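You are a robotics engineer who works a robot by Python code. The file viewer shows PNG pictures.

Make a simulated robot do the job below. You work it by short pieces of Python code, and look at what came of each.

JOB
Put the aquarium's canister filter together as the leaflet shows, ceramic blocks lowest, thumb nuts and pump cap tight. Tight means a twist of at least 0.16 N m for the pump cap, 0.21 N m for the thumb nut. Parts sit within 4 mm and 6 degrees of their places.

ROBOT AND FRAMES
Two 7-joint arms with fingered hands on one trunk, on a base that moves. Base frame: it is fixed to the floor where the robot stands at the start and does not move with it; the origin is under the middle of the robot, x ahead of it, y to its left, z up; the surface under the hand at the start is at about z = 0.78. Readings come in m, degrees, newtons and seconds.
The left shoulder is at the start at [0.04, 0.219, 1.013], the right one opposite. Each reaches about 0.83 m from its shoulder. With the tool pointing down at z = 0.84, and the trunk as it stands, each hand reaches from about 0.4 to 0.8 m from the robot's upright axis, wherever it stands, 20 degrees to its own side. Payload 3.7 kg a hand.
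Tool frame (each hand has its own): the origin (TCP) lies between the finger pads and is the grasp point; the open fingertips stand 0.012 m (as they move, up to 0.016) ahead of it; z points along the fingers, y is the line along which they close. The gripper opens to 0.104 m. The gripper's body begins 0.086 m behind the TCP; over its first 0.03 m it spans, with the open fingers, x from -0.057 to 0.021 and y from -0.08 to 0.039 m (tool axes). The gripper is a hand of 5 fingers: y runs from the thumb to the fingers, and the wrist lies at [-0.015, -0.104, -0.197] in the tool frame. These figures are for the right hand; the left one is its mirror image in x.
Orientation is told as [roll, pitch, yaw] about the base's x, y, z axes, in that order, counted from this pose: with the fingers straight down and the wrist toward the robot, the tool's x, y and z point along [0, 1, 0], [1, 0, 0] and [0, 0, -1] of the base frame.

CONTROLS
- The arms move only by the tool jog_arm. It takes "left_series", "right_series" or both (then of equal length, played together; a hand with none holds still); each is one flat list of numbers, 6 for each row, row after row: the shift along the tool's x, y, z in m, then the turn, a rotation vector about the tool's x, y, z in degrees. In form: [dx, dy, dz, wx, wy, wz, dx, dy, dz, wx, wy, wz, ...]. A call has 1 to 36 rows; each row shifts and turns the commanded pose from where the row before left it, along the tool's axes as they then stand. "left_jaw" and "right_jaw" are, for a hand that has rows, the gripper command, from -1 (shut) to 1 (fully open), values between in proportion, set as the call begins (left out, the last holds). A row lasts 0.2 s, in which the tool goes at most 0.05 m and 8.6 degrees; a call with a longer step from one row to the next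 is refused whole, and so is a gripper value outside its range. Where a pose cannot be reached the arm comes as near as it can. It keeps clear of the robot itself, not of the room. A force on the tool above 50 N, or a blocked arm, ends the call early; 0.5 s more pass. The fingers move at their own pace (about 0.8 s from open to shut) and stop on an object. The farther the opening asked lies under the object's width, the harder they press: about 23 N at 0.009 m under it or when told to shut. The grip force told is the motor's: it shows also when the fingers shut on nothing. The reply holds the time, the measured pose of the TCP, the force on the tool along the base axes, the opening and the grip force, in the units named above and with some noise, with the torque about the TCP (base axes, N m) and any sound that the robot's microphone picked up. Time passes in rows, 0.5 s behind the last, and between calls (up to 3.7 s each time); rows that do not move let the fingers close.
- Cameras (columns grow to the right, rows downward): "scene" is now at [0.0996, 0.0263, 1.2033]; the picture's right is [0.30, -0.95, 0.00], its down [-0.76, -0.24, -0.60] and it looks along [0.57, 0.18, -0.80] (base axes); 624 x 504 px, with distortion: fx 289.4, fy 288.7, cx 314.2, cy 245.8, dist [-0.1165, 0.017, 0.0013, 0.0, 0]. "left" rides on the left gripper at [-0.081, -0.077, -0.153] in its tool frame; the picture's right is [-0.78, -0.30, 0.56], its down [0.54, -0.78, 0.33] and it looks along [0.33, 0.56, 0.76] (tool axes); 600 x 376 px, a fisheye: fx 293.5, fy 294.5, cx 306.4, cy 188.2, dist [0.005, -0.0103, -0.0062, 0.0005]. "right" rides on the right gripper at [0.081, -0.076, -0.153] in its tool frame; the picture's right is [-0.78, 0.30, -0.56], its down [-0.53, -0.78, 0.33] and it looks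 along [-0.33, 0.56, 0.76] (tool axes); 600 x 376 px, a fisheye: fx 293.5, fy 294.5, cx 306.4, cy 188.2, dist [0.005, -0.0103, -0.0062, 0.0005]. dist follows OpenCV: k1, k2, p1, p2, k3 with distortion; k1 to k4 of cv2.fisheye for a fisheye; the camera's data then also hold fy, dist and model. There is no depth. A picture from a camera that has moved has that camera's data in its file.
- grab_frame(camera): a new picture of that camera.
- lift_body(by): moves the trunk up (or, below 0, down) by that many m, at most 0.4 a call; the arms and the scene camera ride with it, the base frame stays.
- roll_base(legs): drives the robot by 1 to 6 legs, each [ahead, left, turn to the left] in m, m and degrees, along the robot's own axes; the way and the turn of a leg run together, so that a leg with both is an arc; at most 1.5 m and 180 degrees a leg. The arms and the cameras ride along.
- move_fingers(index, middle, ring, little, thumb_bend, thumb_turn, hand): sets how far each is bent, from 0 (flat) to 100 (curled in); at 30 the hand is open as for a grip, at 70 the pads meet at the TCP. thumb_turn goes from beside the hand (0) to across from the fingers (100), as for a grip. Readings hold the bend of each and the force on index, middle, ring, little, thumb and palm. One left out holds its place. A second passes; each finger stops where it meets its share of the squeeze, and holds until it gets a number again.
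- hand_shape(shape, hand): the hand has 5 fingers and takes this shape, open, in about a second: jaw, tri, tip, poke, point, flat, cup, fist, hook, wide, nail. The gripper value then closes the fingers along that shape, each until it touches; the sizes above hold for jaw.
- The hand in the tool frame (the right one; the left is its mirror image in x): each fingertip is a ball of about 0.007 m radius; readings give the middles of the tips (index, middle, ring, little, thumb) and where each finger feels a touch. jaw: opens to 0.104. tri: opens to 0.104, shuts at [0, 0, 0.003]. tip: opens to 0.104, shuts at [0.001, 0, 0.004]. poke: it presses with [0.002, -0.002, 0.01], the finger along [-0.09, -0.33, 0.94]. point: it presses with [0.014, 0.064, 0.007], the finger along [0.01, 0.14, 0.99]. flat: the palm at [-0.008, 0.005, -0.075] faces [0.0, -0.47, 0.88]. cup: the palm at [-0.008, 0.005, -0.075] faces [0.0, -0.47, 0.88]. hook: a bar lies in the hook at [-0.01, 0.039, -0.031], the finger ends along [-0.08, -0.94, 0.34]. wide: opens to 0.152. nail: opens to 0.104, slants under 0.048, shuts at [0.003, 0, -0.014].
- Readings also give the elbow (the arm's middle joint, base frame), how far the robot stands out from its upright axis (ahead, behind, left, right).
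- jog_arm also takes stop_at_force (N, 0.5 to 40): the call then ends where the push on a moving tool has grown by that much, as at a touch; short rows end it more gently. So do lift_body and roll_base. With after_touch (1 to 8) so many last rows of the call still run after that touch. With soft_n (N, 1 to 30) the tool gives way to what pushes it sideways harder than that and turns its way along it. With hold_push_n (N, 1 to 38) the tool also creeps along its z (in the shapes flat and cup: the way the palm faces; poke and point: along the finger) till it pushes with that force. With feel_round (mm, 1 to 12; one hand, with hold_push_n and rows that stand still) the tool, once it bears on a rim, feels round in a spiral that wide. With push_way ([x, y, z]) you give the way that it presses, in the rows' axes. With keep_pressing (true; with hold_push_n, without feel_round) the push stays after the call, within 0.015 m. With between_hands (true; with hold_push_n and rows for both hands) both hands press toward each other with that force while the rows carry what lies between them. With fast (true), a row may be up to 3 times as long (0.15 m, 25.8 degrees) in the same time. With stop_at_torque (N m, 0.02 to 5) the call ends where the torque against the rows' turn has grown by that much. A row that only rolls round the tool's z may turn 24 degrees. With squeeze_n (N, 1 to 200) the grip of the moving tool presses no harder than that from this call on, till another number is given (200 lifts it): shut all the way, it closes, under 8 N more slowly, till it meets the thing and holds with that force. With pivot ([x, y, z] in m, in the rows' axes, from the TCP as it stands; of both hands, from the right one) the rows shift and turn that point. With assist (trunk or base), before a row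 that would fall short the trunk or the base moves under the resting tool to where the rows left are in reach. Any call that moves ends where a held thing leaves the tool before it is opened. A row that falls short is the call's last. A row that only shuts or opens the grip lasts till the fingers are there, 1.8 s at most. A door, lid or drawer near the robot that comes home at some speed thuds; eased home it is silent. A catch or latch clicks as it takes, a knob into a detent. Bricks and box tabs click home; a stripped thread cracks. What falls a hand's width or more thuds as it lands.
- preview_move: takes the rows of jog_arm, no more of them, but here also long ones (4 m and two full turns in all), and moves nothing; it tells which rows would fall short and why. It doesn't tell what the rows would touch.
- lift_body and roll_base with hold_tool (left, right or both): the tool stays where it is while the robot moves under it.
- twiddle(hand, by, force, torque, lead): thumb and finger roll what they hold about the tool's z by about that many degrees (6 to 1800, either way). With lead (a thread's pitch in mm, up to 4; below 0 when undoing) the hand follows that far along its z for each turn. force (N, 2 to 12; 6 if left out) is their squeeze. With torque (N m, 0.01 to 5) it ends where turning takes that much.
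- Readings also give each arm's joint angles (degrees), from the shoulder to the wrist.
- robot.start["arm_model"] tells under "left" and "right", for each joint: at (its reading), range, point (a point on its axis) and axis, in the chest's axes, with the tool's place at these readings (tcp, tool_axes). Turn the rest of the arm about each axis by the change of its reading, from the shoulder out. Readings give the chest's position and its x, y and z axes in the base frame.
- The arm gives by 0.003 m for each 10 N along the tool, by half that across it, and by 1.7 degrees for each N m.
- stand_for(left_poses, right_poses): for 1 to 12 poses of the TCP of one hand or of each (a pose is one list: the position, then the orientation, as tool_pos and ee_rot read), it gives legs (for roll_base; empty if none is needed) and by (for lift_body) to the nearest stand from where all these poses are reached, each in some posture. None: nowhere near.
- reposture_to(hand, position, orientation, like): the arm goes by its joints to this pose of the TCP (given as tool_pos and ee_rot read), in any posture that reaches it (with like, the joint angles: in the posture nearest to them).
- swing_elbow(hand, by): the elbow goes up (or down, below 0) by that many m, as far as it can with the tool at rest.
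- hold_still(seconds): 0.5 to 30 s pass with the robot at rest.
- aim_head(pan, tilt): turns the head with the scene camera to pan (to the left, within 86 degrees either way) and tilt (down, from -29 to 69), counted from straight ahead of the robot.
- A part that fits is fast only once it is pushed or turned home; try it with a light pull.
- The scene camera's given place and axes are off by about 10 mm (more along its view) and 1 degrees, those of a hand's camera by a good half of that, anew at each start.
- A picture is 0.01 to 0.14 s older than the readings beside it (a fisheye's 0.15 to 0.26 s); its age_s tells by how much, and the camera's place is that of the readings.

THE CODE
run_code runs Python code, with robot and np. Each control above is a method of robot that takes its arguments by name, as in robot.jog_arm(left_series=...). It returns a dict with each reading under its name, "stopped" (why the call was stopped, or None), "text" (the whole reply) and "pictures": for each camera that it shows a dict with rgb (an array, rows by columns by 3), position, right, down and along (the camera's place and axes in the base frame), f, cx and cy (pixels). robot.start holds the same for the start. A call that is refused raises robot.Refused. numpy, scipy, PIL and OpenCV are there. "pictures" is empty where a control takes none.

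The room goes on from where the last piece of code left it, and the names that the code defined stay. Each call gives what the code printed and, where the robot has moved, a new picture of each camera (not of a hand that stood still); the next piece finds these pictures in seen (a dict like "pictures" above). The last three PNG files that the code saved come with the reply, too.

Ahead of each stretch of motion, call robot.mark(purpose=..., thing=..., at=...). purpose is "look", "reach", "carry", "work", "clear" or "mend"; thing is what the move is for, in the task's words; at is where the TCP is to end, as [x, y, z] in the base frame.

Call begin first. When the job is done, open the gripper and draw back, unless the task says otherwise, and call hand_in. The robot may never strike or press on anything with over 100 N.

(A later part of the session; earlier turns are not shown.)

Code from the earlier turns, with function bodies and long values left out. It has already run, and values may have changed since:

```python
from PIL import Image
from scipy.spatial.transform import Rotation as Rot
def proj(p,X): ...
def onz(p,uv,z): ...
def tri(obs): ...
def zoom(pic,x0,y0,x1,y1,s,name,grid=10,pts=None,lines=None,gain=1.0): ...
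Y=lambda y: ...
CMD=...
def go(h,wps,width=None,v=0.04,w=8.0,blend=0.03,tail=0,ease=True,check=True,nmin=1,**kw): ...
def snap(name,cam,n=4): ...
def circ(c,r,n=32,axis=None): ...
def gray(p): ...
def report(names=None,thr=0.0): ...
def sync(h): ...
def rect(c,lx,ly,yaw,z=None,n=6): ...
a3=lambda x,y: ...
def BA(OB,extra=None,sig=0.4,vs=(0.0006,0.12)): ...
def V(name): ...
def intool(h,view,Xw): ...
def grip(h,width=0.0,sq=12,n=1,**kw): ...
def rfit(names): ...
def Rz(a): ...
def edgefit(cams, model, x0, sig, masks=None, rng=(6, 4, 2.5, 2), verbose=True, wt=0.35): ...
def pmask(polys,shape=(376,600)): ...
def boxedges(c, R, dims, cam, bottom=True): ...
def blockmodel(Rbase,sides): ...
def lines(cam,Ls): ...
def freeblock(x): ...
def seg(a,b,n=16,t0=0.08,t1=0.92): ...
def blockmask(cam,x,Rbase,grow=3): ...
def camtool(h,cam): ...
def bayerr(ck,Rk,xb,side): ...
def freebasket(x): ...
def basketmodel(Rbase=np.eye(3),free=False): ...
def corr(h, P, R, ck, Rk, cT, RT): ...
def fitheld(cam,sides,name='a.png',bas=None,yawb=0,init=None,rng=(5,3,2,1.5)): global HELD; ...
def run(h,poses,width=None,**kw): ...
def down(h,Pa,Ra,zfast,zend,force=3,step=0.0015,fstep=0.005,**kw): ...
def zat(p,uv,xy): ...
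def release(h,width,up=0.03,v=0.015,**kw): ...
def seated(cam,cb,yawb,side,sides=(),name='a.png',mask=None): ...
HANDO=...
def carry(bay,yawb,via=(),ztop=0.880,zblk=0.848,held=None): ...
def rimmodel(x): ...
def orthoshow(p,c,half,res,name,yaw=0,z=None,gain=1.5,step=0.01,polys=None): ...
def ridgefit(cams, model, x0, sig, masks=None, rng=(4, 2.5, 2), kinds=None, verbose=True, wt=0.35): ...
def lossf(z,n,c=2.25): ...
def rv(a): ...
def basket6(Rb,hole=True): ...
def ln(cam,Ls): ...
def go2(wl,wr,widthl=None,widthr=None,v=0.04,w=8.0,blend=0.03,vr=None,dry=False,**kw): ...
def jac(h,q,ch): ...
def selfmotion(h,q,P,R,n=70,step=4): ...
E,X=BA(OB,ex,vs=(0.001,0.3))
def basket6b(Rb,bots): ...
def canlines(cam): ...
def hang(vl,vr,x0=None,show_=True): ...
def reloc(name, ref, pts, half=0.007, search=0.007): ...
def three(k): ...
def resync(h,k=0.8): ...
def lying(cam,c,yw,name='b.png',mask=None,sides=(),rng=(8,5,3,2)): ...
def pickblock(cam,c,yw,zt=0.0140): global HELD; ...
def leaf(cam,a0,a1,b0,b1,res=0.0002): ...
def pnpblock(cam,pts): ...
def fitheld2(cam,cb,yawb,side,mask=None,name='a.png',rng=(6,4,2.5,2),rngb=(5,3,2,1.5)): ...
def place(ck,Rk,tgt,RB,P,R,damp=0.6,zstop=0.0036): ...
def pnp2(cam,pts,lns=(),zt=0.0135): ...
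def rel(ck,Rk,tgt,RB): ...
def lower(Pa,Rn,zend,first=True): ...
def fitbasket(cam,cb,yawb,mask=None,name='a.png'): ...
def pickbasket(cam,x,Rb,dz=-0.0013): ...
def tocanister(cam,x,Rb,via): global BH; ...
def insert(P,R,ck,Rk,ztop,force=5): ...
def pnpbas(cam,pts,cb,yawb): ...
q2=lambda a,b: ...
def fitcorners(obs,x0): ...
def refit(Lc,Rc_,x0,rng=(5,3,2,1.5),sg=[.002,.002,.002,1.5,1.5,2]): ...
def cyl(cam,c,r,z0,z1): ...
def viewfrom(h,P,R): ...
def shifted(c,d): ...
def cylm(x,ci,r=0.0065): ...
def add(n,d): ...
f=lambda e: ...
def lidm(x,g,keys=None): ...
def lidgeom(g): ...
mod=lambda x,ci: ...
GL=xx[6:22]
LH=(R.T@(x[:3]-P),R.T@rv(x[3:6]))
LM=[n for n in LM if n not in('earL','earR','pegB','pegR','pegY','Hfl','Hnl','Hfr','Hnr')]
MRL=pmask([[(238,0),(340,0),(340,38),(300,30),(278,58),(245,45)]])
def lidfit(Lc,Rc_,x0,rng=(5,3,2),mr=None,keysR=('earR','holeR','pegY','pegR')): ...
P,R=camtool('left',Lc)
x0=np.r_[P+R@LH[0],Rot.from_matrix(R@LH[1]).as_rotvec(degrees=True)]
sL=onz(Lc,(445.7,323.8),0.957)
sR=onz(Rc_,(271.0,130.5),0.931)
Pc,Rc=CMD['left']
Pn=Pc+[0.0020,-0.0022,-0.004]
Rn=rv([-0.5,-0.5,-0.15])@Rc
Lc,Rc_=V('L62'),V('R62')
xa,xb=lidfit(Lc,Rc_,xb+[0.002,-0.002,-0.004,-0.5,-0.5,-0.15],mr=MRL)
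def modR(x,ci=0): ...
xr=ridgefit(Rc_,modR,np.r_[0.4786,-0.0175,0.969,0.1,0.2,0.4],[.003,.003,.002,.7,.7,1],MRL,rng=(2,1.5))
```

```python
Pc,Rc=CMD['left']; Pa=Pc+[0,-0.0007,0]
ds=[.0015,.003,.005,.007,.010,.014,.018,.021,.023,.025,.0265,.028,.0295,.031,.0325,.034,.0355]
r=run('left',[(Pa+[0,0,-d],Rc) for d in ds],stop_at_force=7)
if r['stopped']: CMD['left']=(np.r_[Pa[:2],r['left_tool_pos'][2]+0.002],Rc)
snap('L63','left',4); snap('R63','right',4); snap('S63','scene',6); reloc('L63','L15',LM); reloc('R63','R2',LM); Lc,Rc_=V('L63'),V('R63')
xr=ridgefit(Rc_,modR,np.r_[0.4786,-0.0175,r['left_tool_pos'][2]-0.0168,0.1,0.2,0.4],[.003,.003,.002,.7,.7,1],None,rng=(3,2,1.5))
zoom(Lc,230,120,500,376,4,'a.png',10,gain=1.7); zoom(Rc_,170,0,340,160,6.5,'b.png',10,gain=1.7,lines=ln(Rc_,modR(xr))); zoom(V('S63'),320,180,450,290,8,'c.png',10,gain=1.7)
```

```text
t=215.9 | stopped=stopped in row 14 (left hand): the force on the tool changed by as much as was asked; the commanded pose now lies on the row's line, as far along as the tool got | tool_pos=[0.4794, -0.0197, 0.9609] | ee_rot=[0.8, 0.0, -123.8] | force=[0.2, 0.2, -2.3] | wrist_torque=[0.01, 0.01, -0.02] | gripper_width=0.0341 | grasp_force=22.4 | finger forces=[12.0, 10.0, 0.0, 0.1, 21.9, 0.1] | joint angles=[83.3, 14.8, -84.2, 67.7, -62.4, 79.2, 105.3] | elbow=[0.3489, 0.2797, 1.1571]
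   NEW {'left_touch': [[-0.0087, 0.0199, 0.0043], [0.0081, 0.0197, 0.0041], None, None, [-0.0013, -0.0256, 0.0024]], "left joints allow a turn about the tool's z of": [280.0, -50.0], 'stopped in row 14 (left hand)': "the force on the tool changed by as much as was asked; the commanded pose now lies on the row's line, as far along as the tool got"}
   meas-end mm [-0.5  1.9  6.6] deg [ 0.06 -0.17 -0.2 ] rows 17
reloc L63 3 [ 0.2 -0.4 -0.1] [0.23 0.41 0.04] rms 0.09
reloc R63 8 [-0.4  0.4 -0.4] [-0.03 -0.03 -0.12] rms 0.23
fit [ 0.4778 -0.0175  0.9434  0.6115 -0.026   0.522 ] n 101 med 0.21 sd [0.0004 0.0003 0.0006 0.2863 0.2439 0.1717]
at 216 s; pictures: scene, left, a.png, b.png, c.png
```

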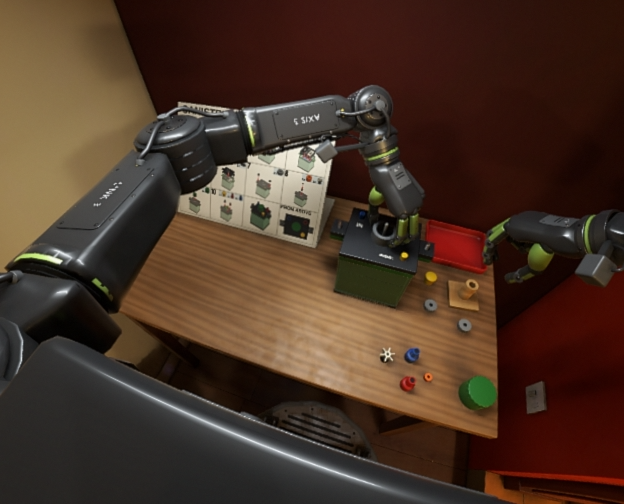

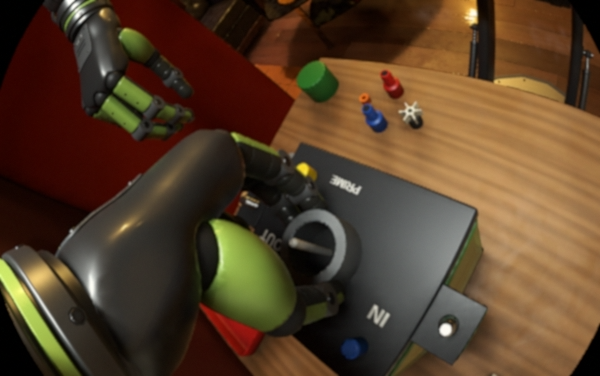

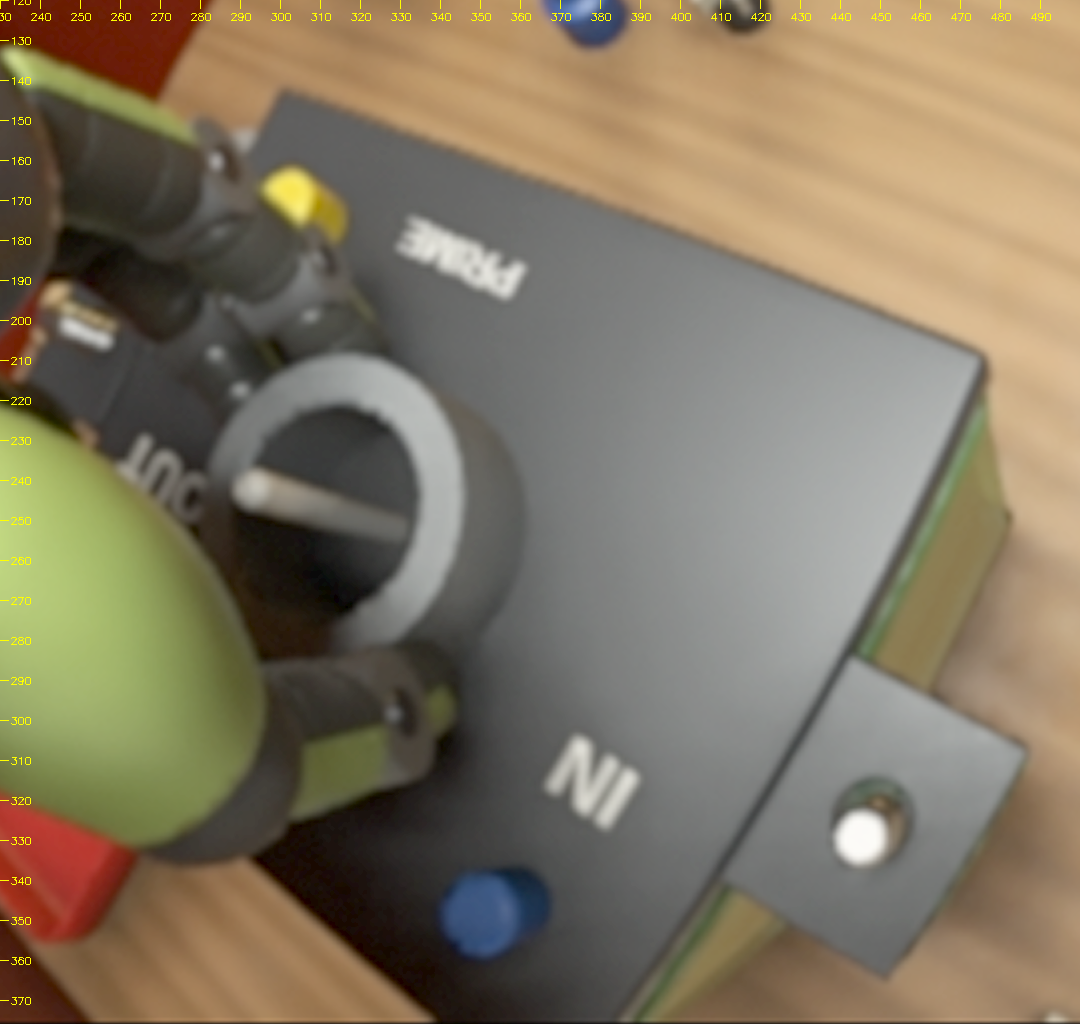

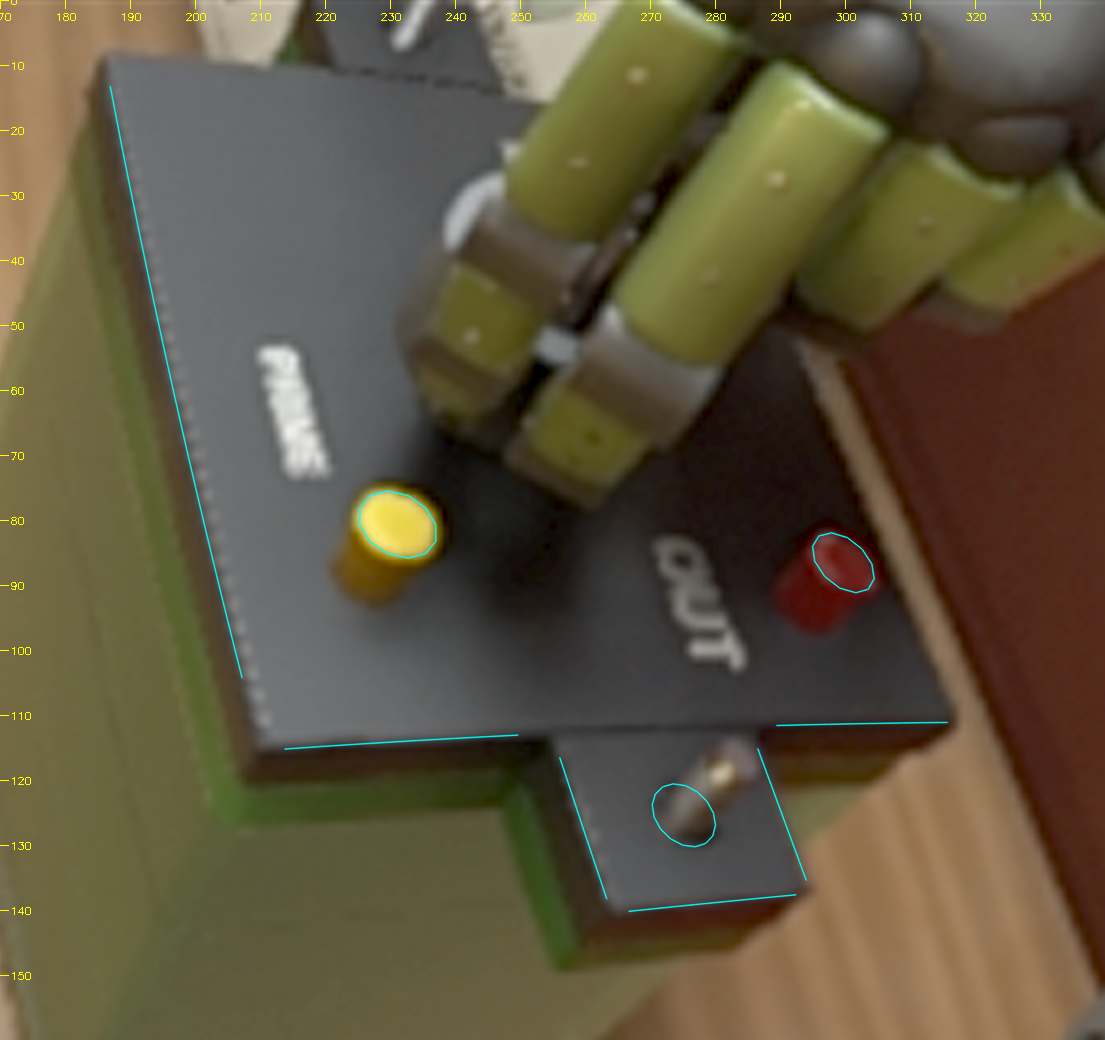

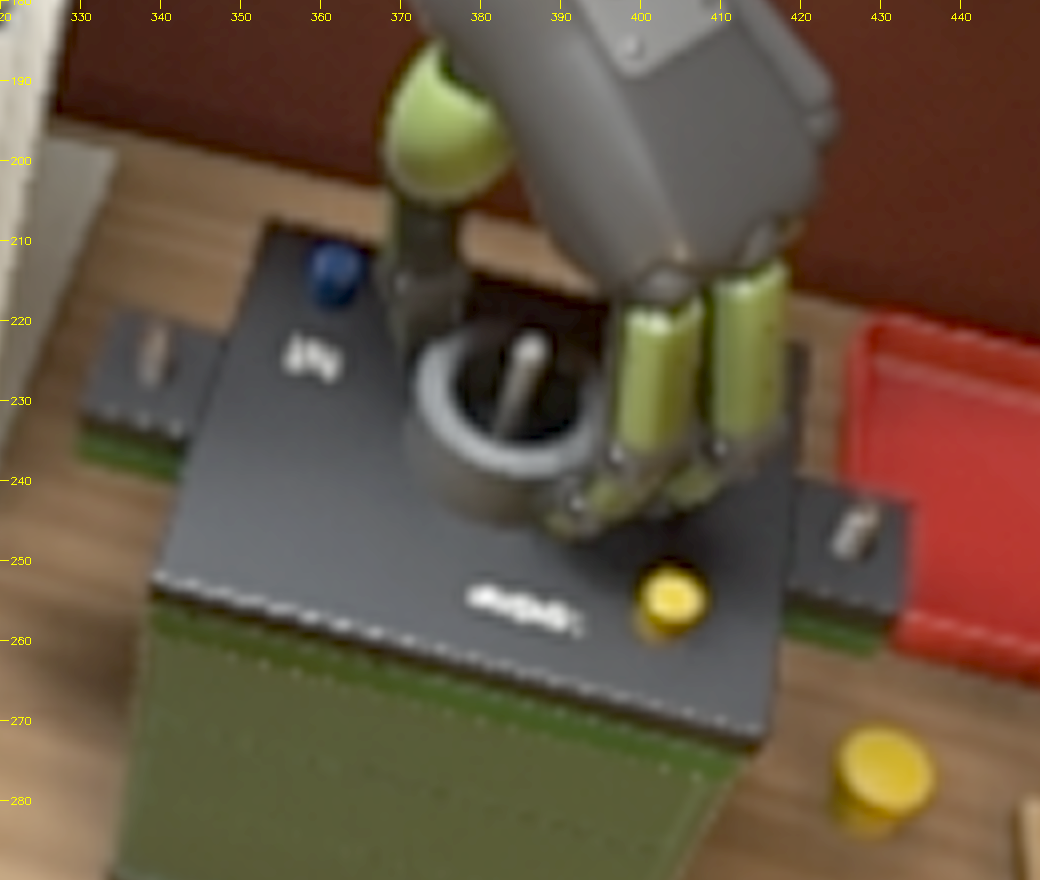

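```python
R62=V('R62'); x62=np.r_[0.4795,-0.0155,0.9681,0.43,0.45,0.98]
def side(x,th):
    R=rv(x[3:6]); lx,ly,ew,eo=GL[0],GL[1],GL[3],GL[4]
    L=[seg([-lx/2,-ly/2,-th],[-ew/2-.012,-ly/2,-th],12),seg([-ew/2,-eo,-th],[ew/2,-eo,-th],12),seg([-lx/2,-ly/2,-th],[-lx/2,ly/2,-th],20),seg([ew/2+.008,-ly/2,-th],[lx/2,-ly/2,-th],8)]
    return [(l@R.T+x[:3],0) for l in L]
th=ridgefit(R62,lambda t,ci:side(x62,t[0]),[0.010],[0.005],None,rng=(3,2)); print(th)
zoom(R62,200,70,340,150,8,'a.png',10,gain=2.2,lines=ln(R62,side(x62,th[0])))
zoom(Rc_,190,90,330,160,8,'b.png',10,gain=2.2)
zoom(V('R58'),190,90,330,160,8,'c.png',10,gain=2.2)
```

```text
fit [0.0104] n 51 med 0.34 sd [0.0002]
[0.0104]
at 216 s; pictures: a.png, b.png, c.png
```

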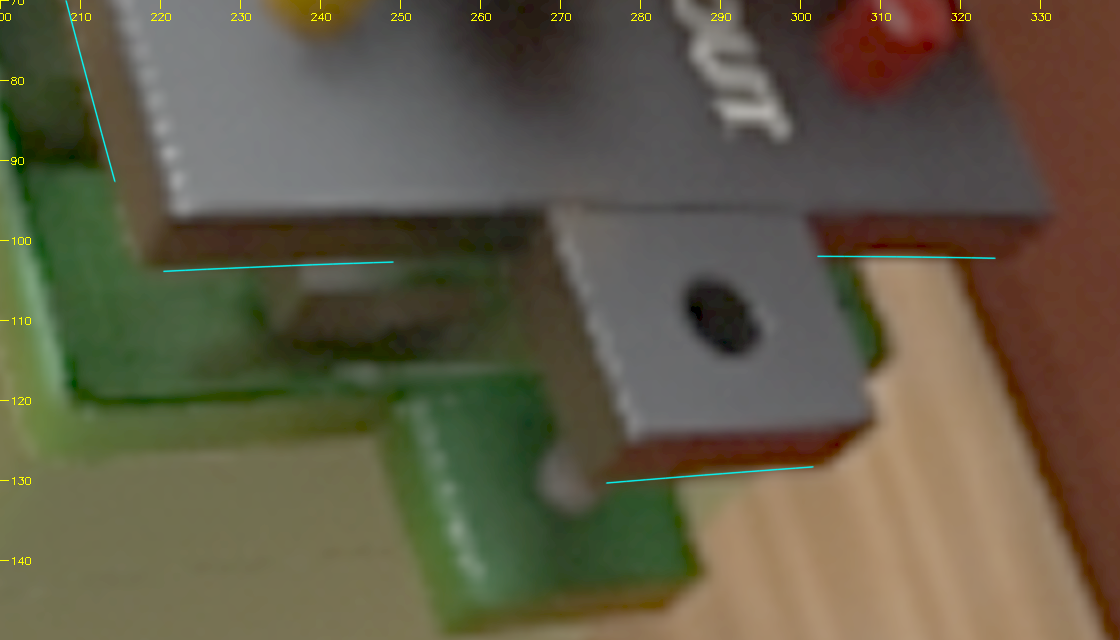

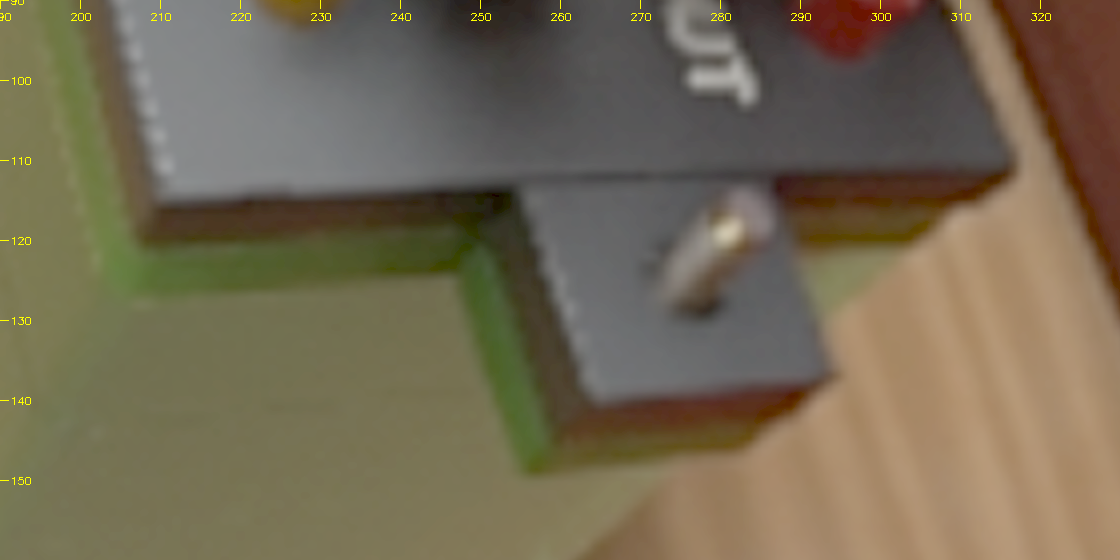

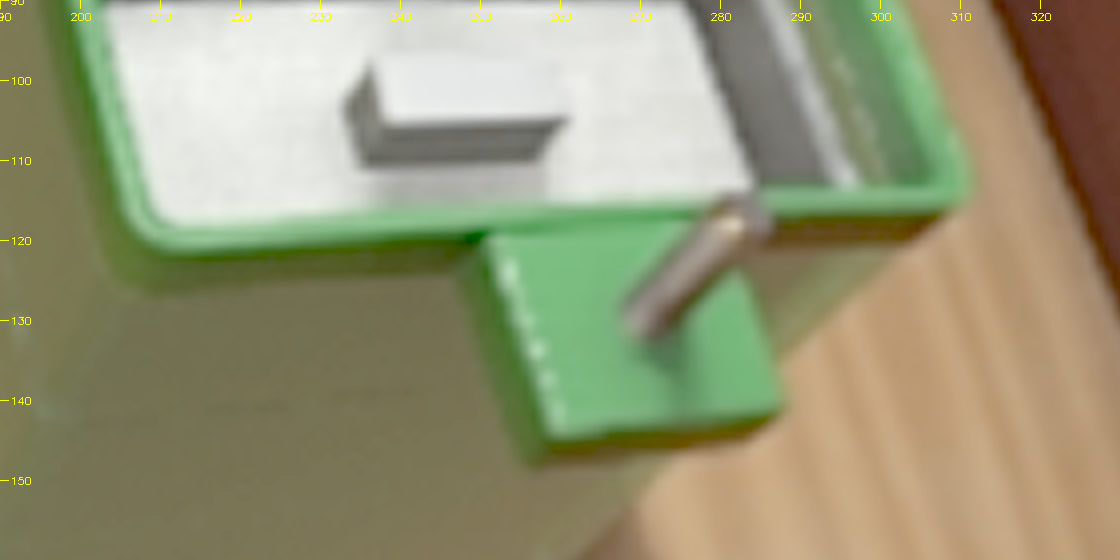

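```python
robot.mark(purpose='work',thing='head (lid)',at=[0.479,-0.019,0.958])
Pc,Rc=CMD['left']; Rn=rv([-0.4,0,0])@Rc
r=run('left',[(Pc+[0,0.0002*k,-0.0015*k],Rn) for k in(1,2,3,4)]+[(Pc+[0,0.0008,-0.006],Rn)]*2,stop_at_force=16)
snap('R64','right',4); reloc('R64','R2',LM); Rc_=V('R64')
xr=ridgefit(Rc_,modR,xr,[.003,.003,.002,.7,.7,1],None,rng=(3,2,1.5)); zoom(Rc_,190,90,330,160,8,'b.png',10,gain=2.2)
```

```text
t=217.2 | stopped=None | tool_pos=[0.4785, -0.0221, 0.9606] | ee_rot=[1.0, -0.6, -123.8] | force=[-0.1, 0.7, 8.0] | wrist_torque=[0.11, -0.06, -0.02] | gripper_width=0.0341 | grasp_force=23.3 | finger forces=[12.5, 10.5, 0.0, 0.0, 23.3, 0.0] | joint angles=[82.9, 14.8, -84.0, 67.2, -62.1, 79.2, 104.6] | elbow=[0.3482, 0.2831, 1.155]
   NEW {'left_mean force': [0.58, 0.82, 9.51], 'left_touch': [[-0.0087, 0.0195, 0.0039], [0.0083, 0.0208, 0.004], None, None, [0.0, -0.0237, 0.0025]], 'right_mean force': [-0.16, 0.66, -0.13], "left joints allow a turn about the tool's z of": [290.0, -50.0]}
   meas-end mm [-1.4 -1.3  3.7] deg [-0.15 -0.   -0.2 ] rows 6
reloc R64 8 [-0.4  0.2 -0.6] [ 0.02 -0.07 -0.11] rms 0.25
fit [ 0.4781 -0.0177  0.9429  0.368   0.0016  0.4025] n 101 med 0.2 sd [0.0004 0.0003 0.0006 0.291  0.2393 0.1654]
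at 217 s; pictures: scene, b.png
```

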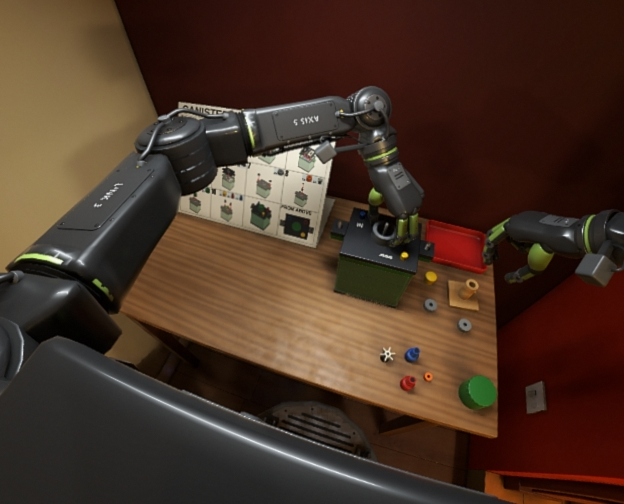

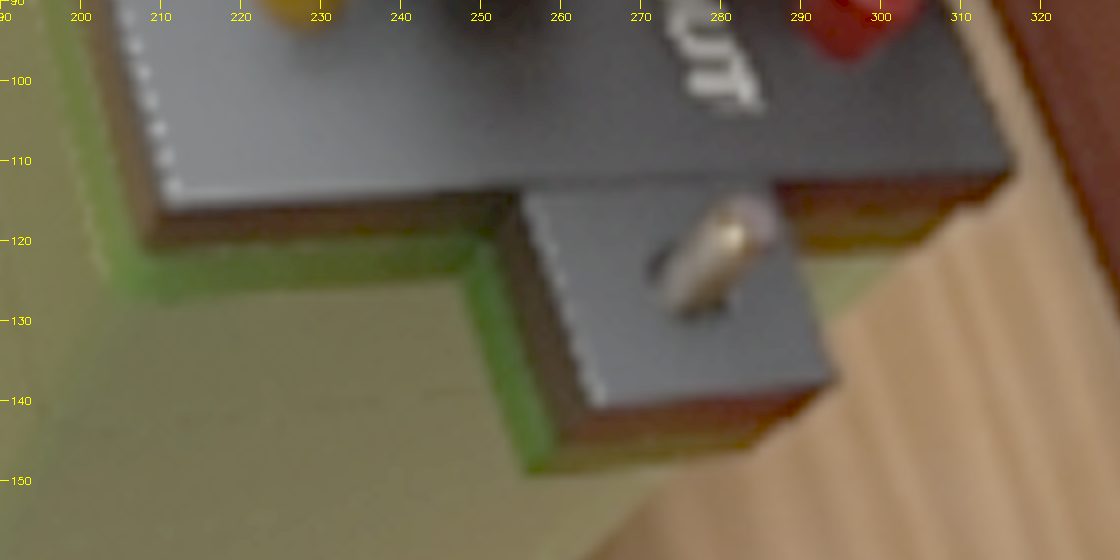

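```python
snap('L64','left',8); snap('R64','right',8); reloc('L64','L15',LM); reloc('R64','R2',LM)
a=zoom(V('L64'),232,182,272,222,20,None,5,gain=2.0); b=zoom(V('R64'),258,105,298,145,20,None,5,gain=2.0); Image.fromarray(np.hstack([a,b])).save('a.png')
a=zoom(V('L51'),228,108,278,158,16,None,5,gain=1.5); b=zoom(V('R58'),252,105,302,155,16,None,5,gain=1.5); Image.fromarray(np.hstack([a,b])).save('b.png')
zoom(V('L64'),400,190,500,376,6,'c.png',10,gain=2)
```

```text
reloc L64 3 [ 0.1 -0.4  0.1] [ 0.04  0.17 -0.01] rms 0.12
reloc R64 8 [-0.4  0.2 -0.6] [ 0.02 -0.06 -0.11] rms 0.26
at 217 s; pictures: a.png, b.png, c.png
```

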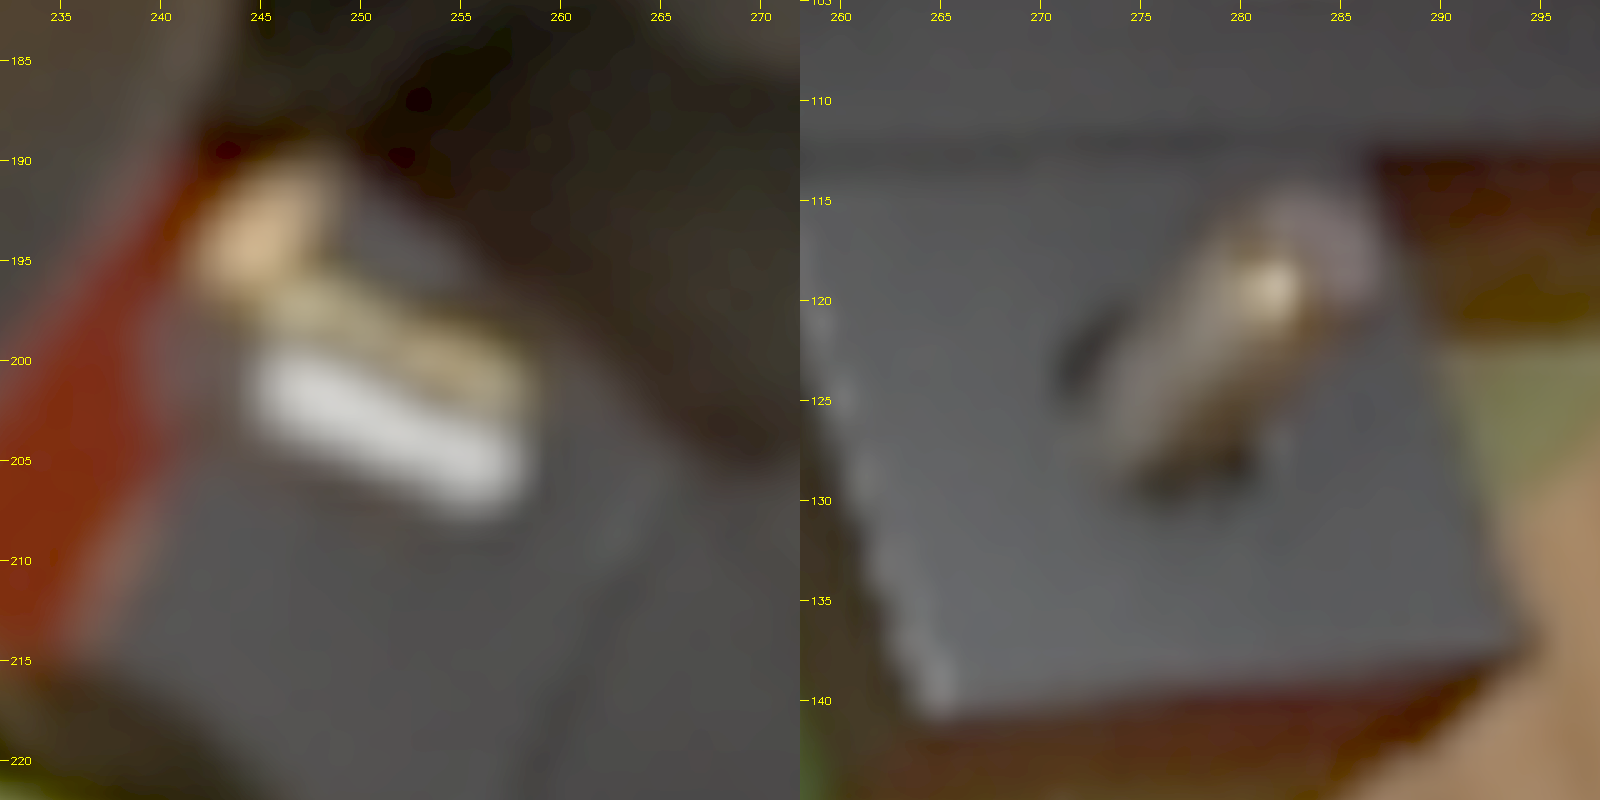

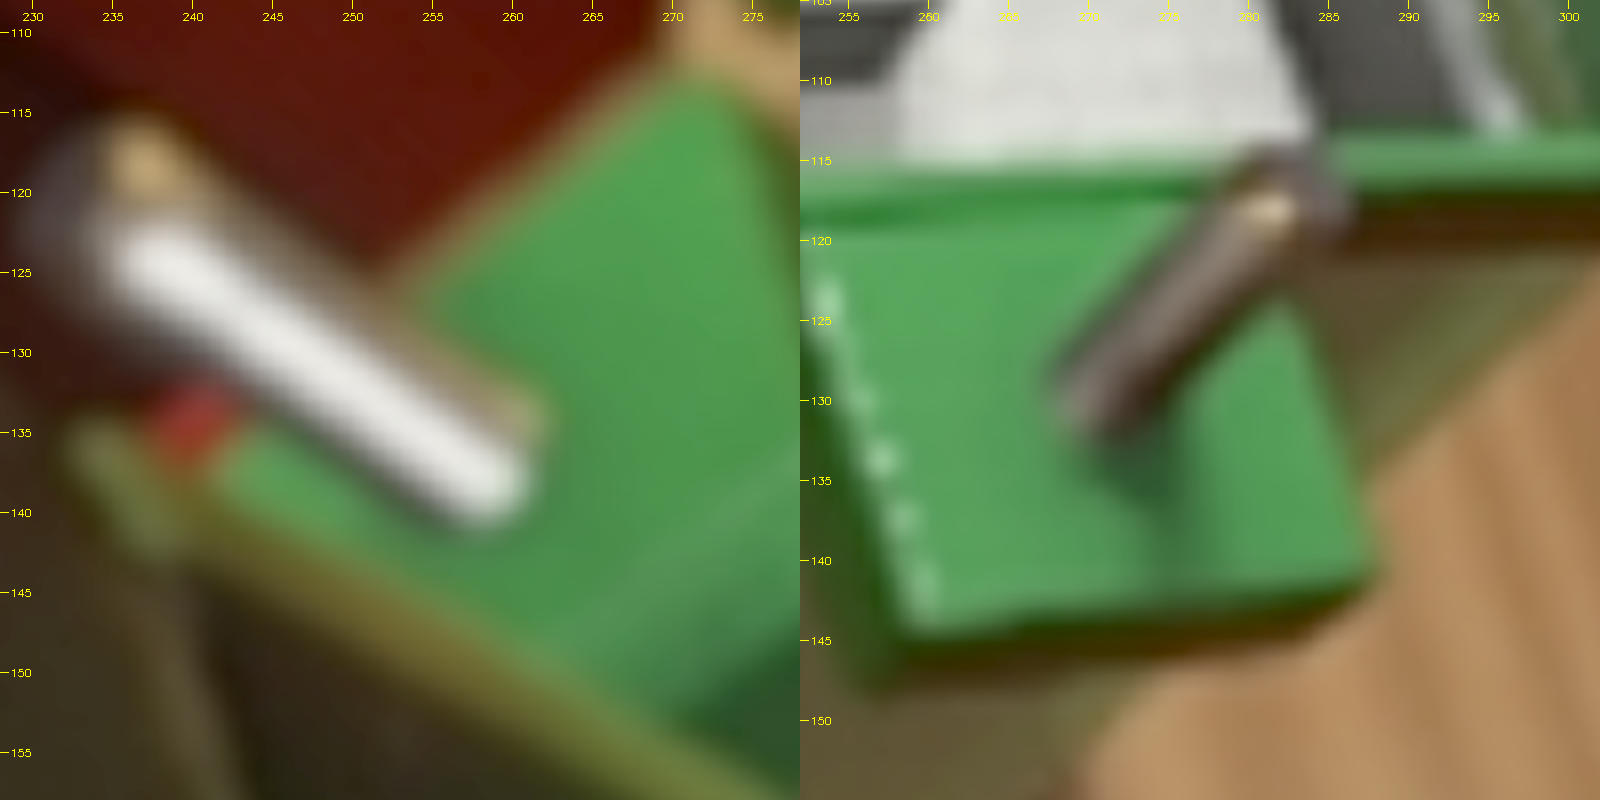

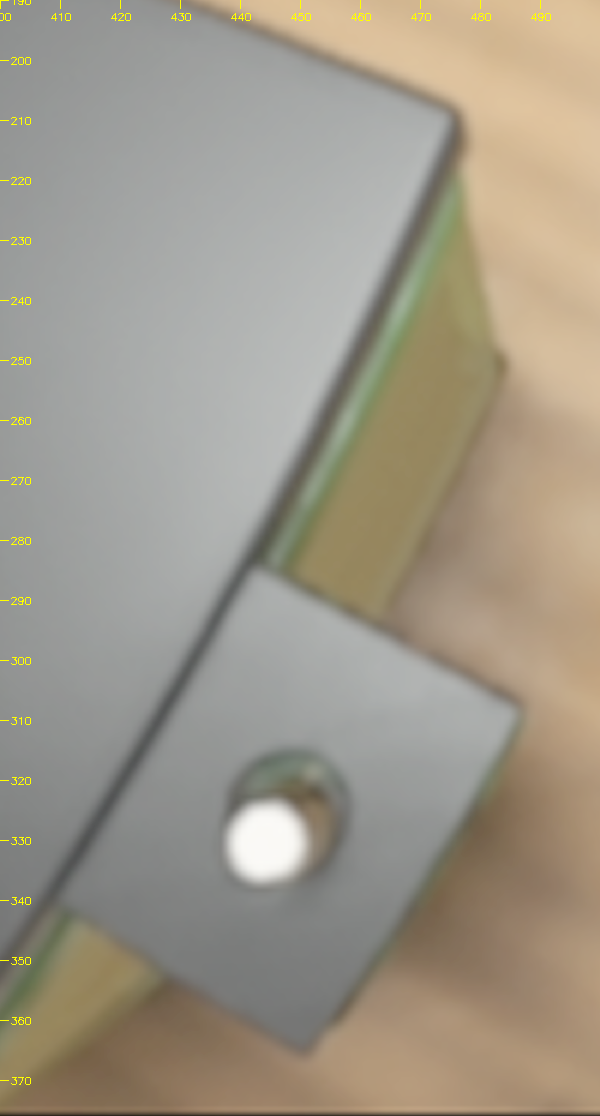

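```python
def ht(c,top,bot,z=0.957):
    t=onz(c,top,z); return (t-zat(c,bot,t))[2]*1000,t
print('full L51',ht(V('L51'),(233.6,121.0),(257.3,136.3)),'R58',ht(V('R58'),(283.0,116.7),(271.0,129.3)))
print('now L64',ht(V('L64'),(242.3,197.3),(254.0,202.6)),'R64',ht(V('R64'),(283.4,117.6),(276.0,125.3)))
print('holeR px in L61',proj(V('L61'),np.array([0.4775,-0.1033,0.9727])))
Lc=V('L64'); xa=ridgefit(Lc,lambda x,ci:lidm(x,GL,['plate','earL','holeL','ring','pegB']),np.r_[0.478,-0.0185,0.943,0.5,0.5,0.4],[.003,.003,.003,1,1,1.5],HANDO,rng=(5,3,2))
print('left stud top',onz(Lc,(444.3,330.3),0.957),'hole',onz(Lc,(448,325),0.943))
print('stud base z',tri([(V('L51'),(257.3,136.3)),(V('R58'),(271.0,129.3))]),'top',tri([(V('L51'),(233.6,121.0)),(V('R58'),(283.0,116.7))]))
print('ear corner',tri([(V('L51'),(272.3,111.3)),(V('R58'),(258.6,144.9))]))
```

```text
full L51 (np.float64(24.15134676340136), array([ 0.4793, -0.1065,  0.957 ])) R58 (np.float64(24.20930809973465), array([ 0.4797, -0.1054,  0.957 ]))
now L64 (np.float64(13.96762976327437), array([ 0.4783, -0.1076,  0.957 ])) R64 (np.float64(14.497296914712798), array([ 0.4795, -0.1047,  0.957 ]))
holeR px in L61 [253.4926 202.653 ]
fit [ 0.478  -0.0188  0.9428  1.1553  0.7128  0.2484] n 119 med 0.42 sd [0.0001 0.0001 0.0002 0.2446 0.1575 0.0533]
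left stud top [0.4785 0.0699 0.957 ] hole [0.4774 0.0692 0.943 ]
stud base z (array([ 0.4788, -0.1059,  0.9336]), [array([-0.3,  0.1]), array([-0.3,  0.1])]) top (array([ 0.4791, -0.1058,  0.9576]), [array([-0.2,  0. ]), array([-0.1,  0.1])])
ear corner (array([ 0.4613, -0.1202,  0.9316]), [array([ 0.4, -0.1]), array([ 0.3, -0.1])])
at 217 s; pictures: none, as the robot has not moved
```

```python
c=V('R53')
a=zoom(c,140,180,195,235,12,None,10,gain=1.3,lines=cyl(c,X['nut1'],0.0135,0.797,0.781)); b=zoom(c,140,270,195,325,12,None,10,gain=1.3,lines=cyl(c,X['nut2'],0.0135,0.797,0.781))
c=V('L49'); d=zoom(c,327,88,382,143,12,None,10,gain=1.3,lines=cyl(c,X['nut2'],0.0135,0.797,0.781))
Image.fromarray(np.hstack([a,b,d])).save('a.png')
T={'stL':[0.478,0.070,0.957],'stR':[0.479,-0.105,0.957],'ring':[0.478,-0.018,0.966],'pB':[0.515,0.032,0.956],'pR':[0.516,-0.067,0.956],'pY':[0.438,-0.063,0.956]}
for P_,y in[((0.40,0.24,0.92),-90),((0.40,0.24,0.88),-90),((0.44,0.24,0.89),-90),((0.42,0.23,0.89),-75),((0.46,0.25,0.92),-90),((0.45,0.24,0.90),-80)]:
    q=viewfrom('left',np.array(P_),Y(y)); s=''
    for k,t in T.items():
        u=proj(q,t); s+=f" {k}{u.round().astype(int).tolist()}{'H' if HANDO[int(np.clip(u[1],0,375)),int(np.clip(u[0],0,599))] else ''}"
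    d=np.array(T['ring'])-q['position']; print(P_,y,s,np.linalg.norm(d).round(3),'elev',np.degrees(np.arcsin(-d[2]/np.linalg.norm(d))).round(),'az',np.degrees(np.arctan2(d[1],d[0])).round())
```

```text
(0.4, 0.24, 0.92) -90  stL[179, 121] stR[182, 48] ring[174, 73] pB[161, 122] pR[165, 78] pY[201, 39] 0.374 elev 16.0 az -65.0
(0.4, 0.24, 0.88) -90  stL[146, 103] stR[161, 33] ring[149, 56] pB[133, 106] pR[143, 64] pY[179, 22] 0.365 elev 10.0 az -65.0
(0.44, 0.24, 0.89) -90  stL[179, 78] stR[185, 16] ring[176, 35] pB[160, 85] pR[166, 46] pY[206, 4] 0.353 elev 12.0 az -71.0
(0.42, 0.23, 0.89) -75  stL[196, 60] stR[220, -18] ring[205, 6] pB[180, 58] pR[196, 12] pY[242, -26] 0.337 elev 13.0 az -63.0
(0.46, 0.25, 0.92) -90  stL[217, 75] stR[210, 16] ring[207, 34] pB[193, 81] pR[192, 45] pY[234, 5] 0.363 elev 17.0 az -74.0
(0.45, 0.24, 0.9) -80  stL[217, 52] stR[226, -15] ring[217, 5] pB[195, 54] pR[204, 14] pY[250, -25] 0.342 elev 14.0 az -70.0
at 217 s; pictures: a.png
```

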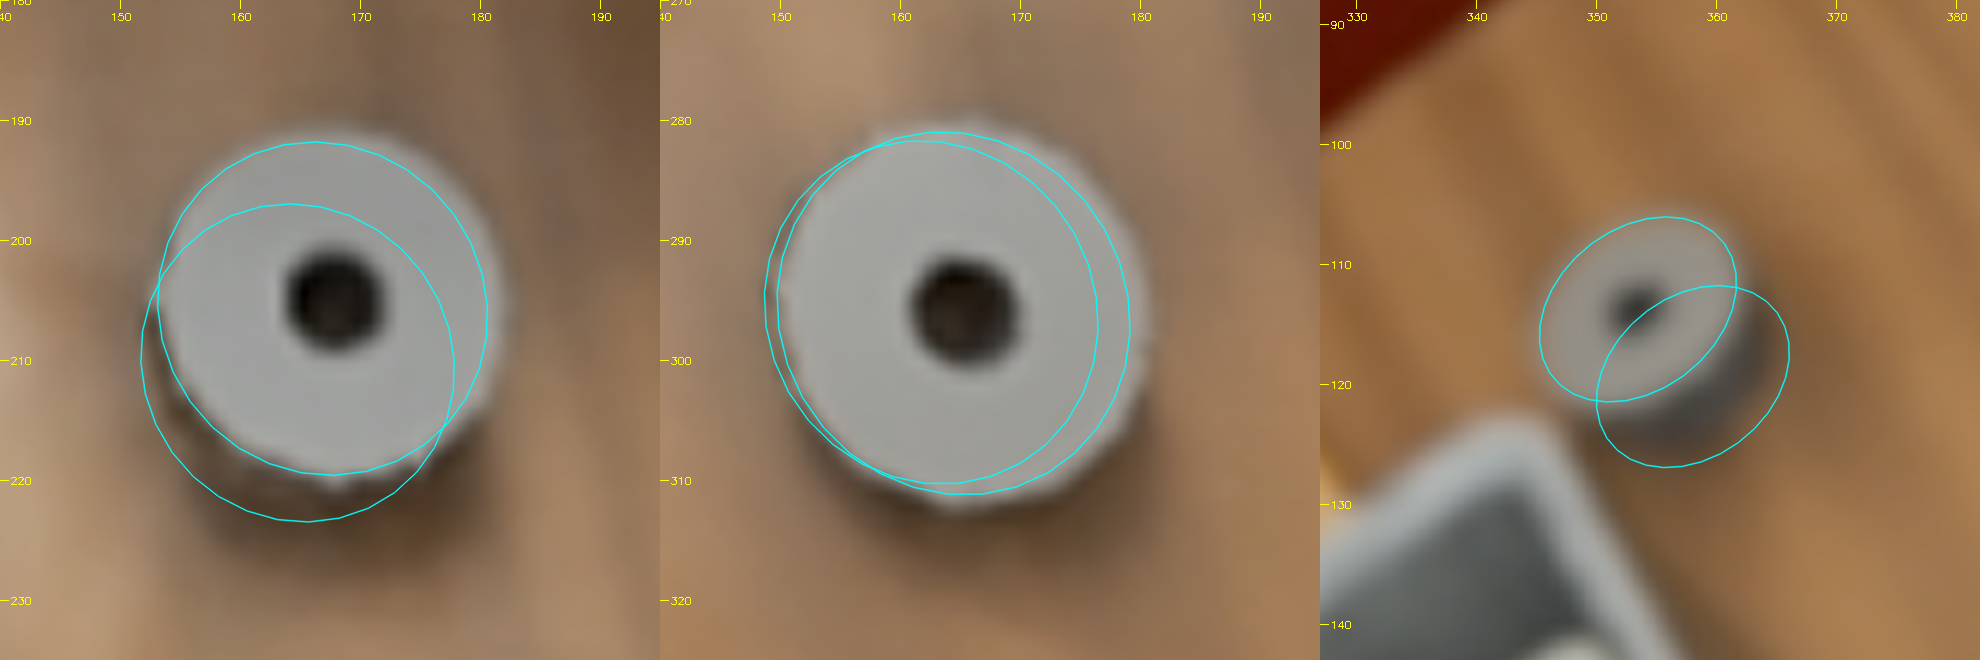

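```python
robot.mark(purpose='clear',thing='head (lid)',at=[0.42,0.235,0.92])
Pc,Rc=CMD['left']
r=run('left',[(Pc+[0,0,0.005],Rc),(Pc+[0,0,0.005],Rc),(Pc+[0,0,0.008],Rc),(Pc+[0,0,0.02],Rc)],width=0.05)
robot.mark(purpose='reach',thing='thumb nut',at=[0.444,-0.166,0.795])
Pc,Rc=CMD['left']
r=go2([(np.r_[Pc[:2],1.045],Rc),(np.array([0.435,0.17,1.03]),Y(-98)),(np.array([0.42,0.235,0.925]),Y(-90))],
      [(np.array([0.436,-0.205,0.88]),Y(12)),(np.array([0.444,-0.167,0.822]),Y(10))],widthr=0.035,v=0.032,vr=0.017,blend=0.04)
snap('R65','right',6); snap('L65','left',6); snap('S65','scene',6)
cam=V('R65'); P,R=camtool('right',cam); print(P,R.T@(X['nut1']-P))
zoom(cam,240,180,360,310,8,'a.png',10,gain=1.5,lines=cyl(cam,X['nut1'],0.014,0.797,0.783))
zoom(V('L65'),120,0,280,150,7,'b.png',10,gain=1.5)
```

```text
t=218.5 | stopped=None | tool_pos=[0.4783, -0.0202, 0.9735] | ee_rot=[0.8, -0.6, -123.9] | force=[-0.5, -0.5, -0.2] | wrist_torque=[0.06, 0.02, -0.01] | gripper_width=0.0501 | grasp_force=0.0 | finger forces=[0.0, 0.1, 0.0, 0.0, 0.0, 0.0] | joint angles=[84.2, 15.1, -83.4, 67.8, -61.4, 80.2, 105.7] | elbow=[0.3529, 0.2852, 1.1604]
   NEW {"left joints allow a turn about the tool's z of": [280.0, -50.0]}
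   meas-end mm [-1.6  0.6 -3.4] deg [-0.04  0.17 -0.3 ] rows 4
t=222.3 | stopped=None | tool_pos=[0.4188, 0.2349, 0.9229] | ee_rot=[-0.3, -0.1, -90.1] | force=[0.1, -0.5, 0.4] | wrist_torque=[0.0, 0.03, -0.02] | gripper_width=0.05 | grasp_force=0.1 | finger forces=[0.0, 0.0, 0.0, 0.2, 0.0, 0.0] | joint angles=[74.8, 65.0, -83.4, 101.7, -65.0, 64.1, 117.4] | elbow=[0.1888, 0.5001, 1.1524]
   NEW {"left joints allow a turn about the tool's z of": [310.0, -30.0], "right joints allow a turn about the tool's z of": [110.0, -220.0]}
   meas-cmd mm [-1.2 -0.1 -2.1] deg [-0.1  0.3 -0.1]
t=222.3 | stopped=None | tool_pos=[0.446, -0.165, 0.8243] | ee_rot=[-0.3, 0.1, 9.7] | force=[-0.1, -0.1, 0.7] | wrist_torque=[-0.02, 0.01, -0.03] | gripper_width=0.0327 | grasp_force=0.1 | finger forces=[0.1, 0.0, 0.0, 0.0, 0.0, 0.0] | joint angles=[52.7, 51.6, -79.9, 118.4, 26.9, -65.7, 65.9] | elbow=[0.2114, -0.4575, 1.0668]
   NEW {"left joints allow a turn about the tool's z of": [310.0, -30.0], "right joints allow a turn about the tool's z of": [110.0, -220.0]}
   meas-cmd mm [2.  2.  2.3] deg [-0.31  0.05 -0.3 ]
[ 0.4456 -0.1643  0.8242] [-0.0014 -0.002   0.027 ]
at 222 s; pictures: scene, right, left, a.png, b.png
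```

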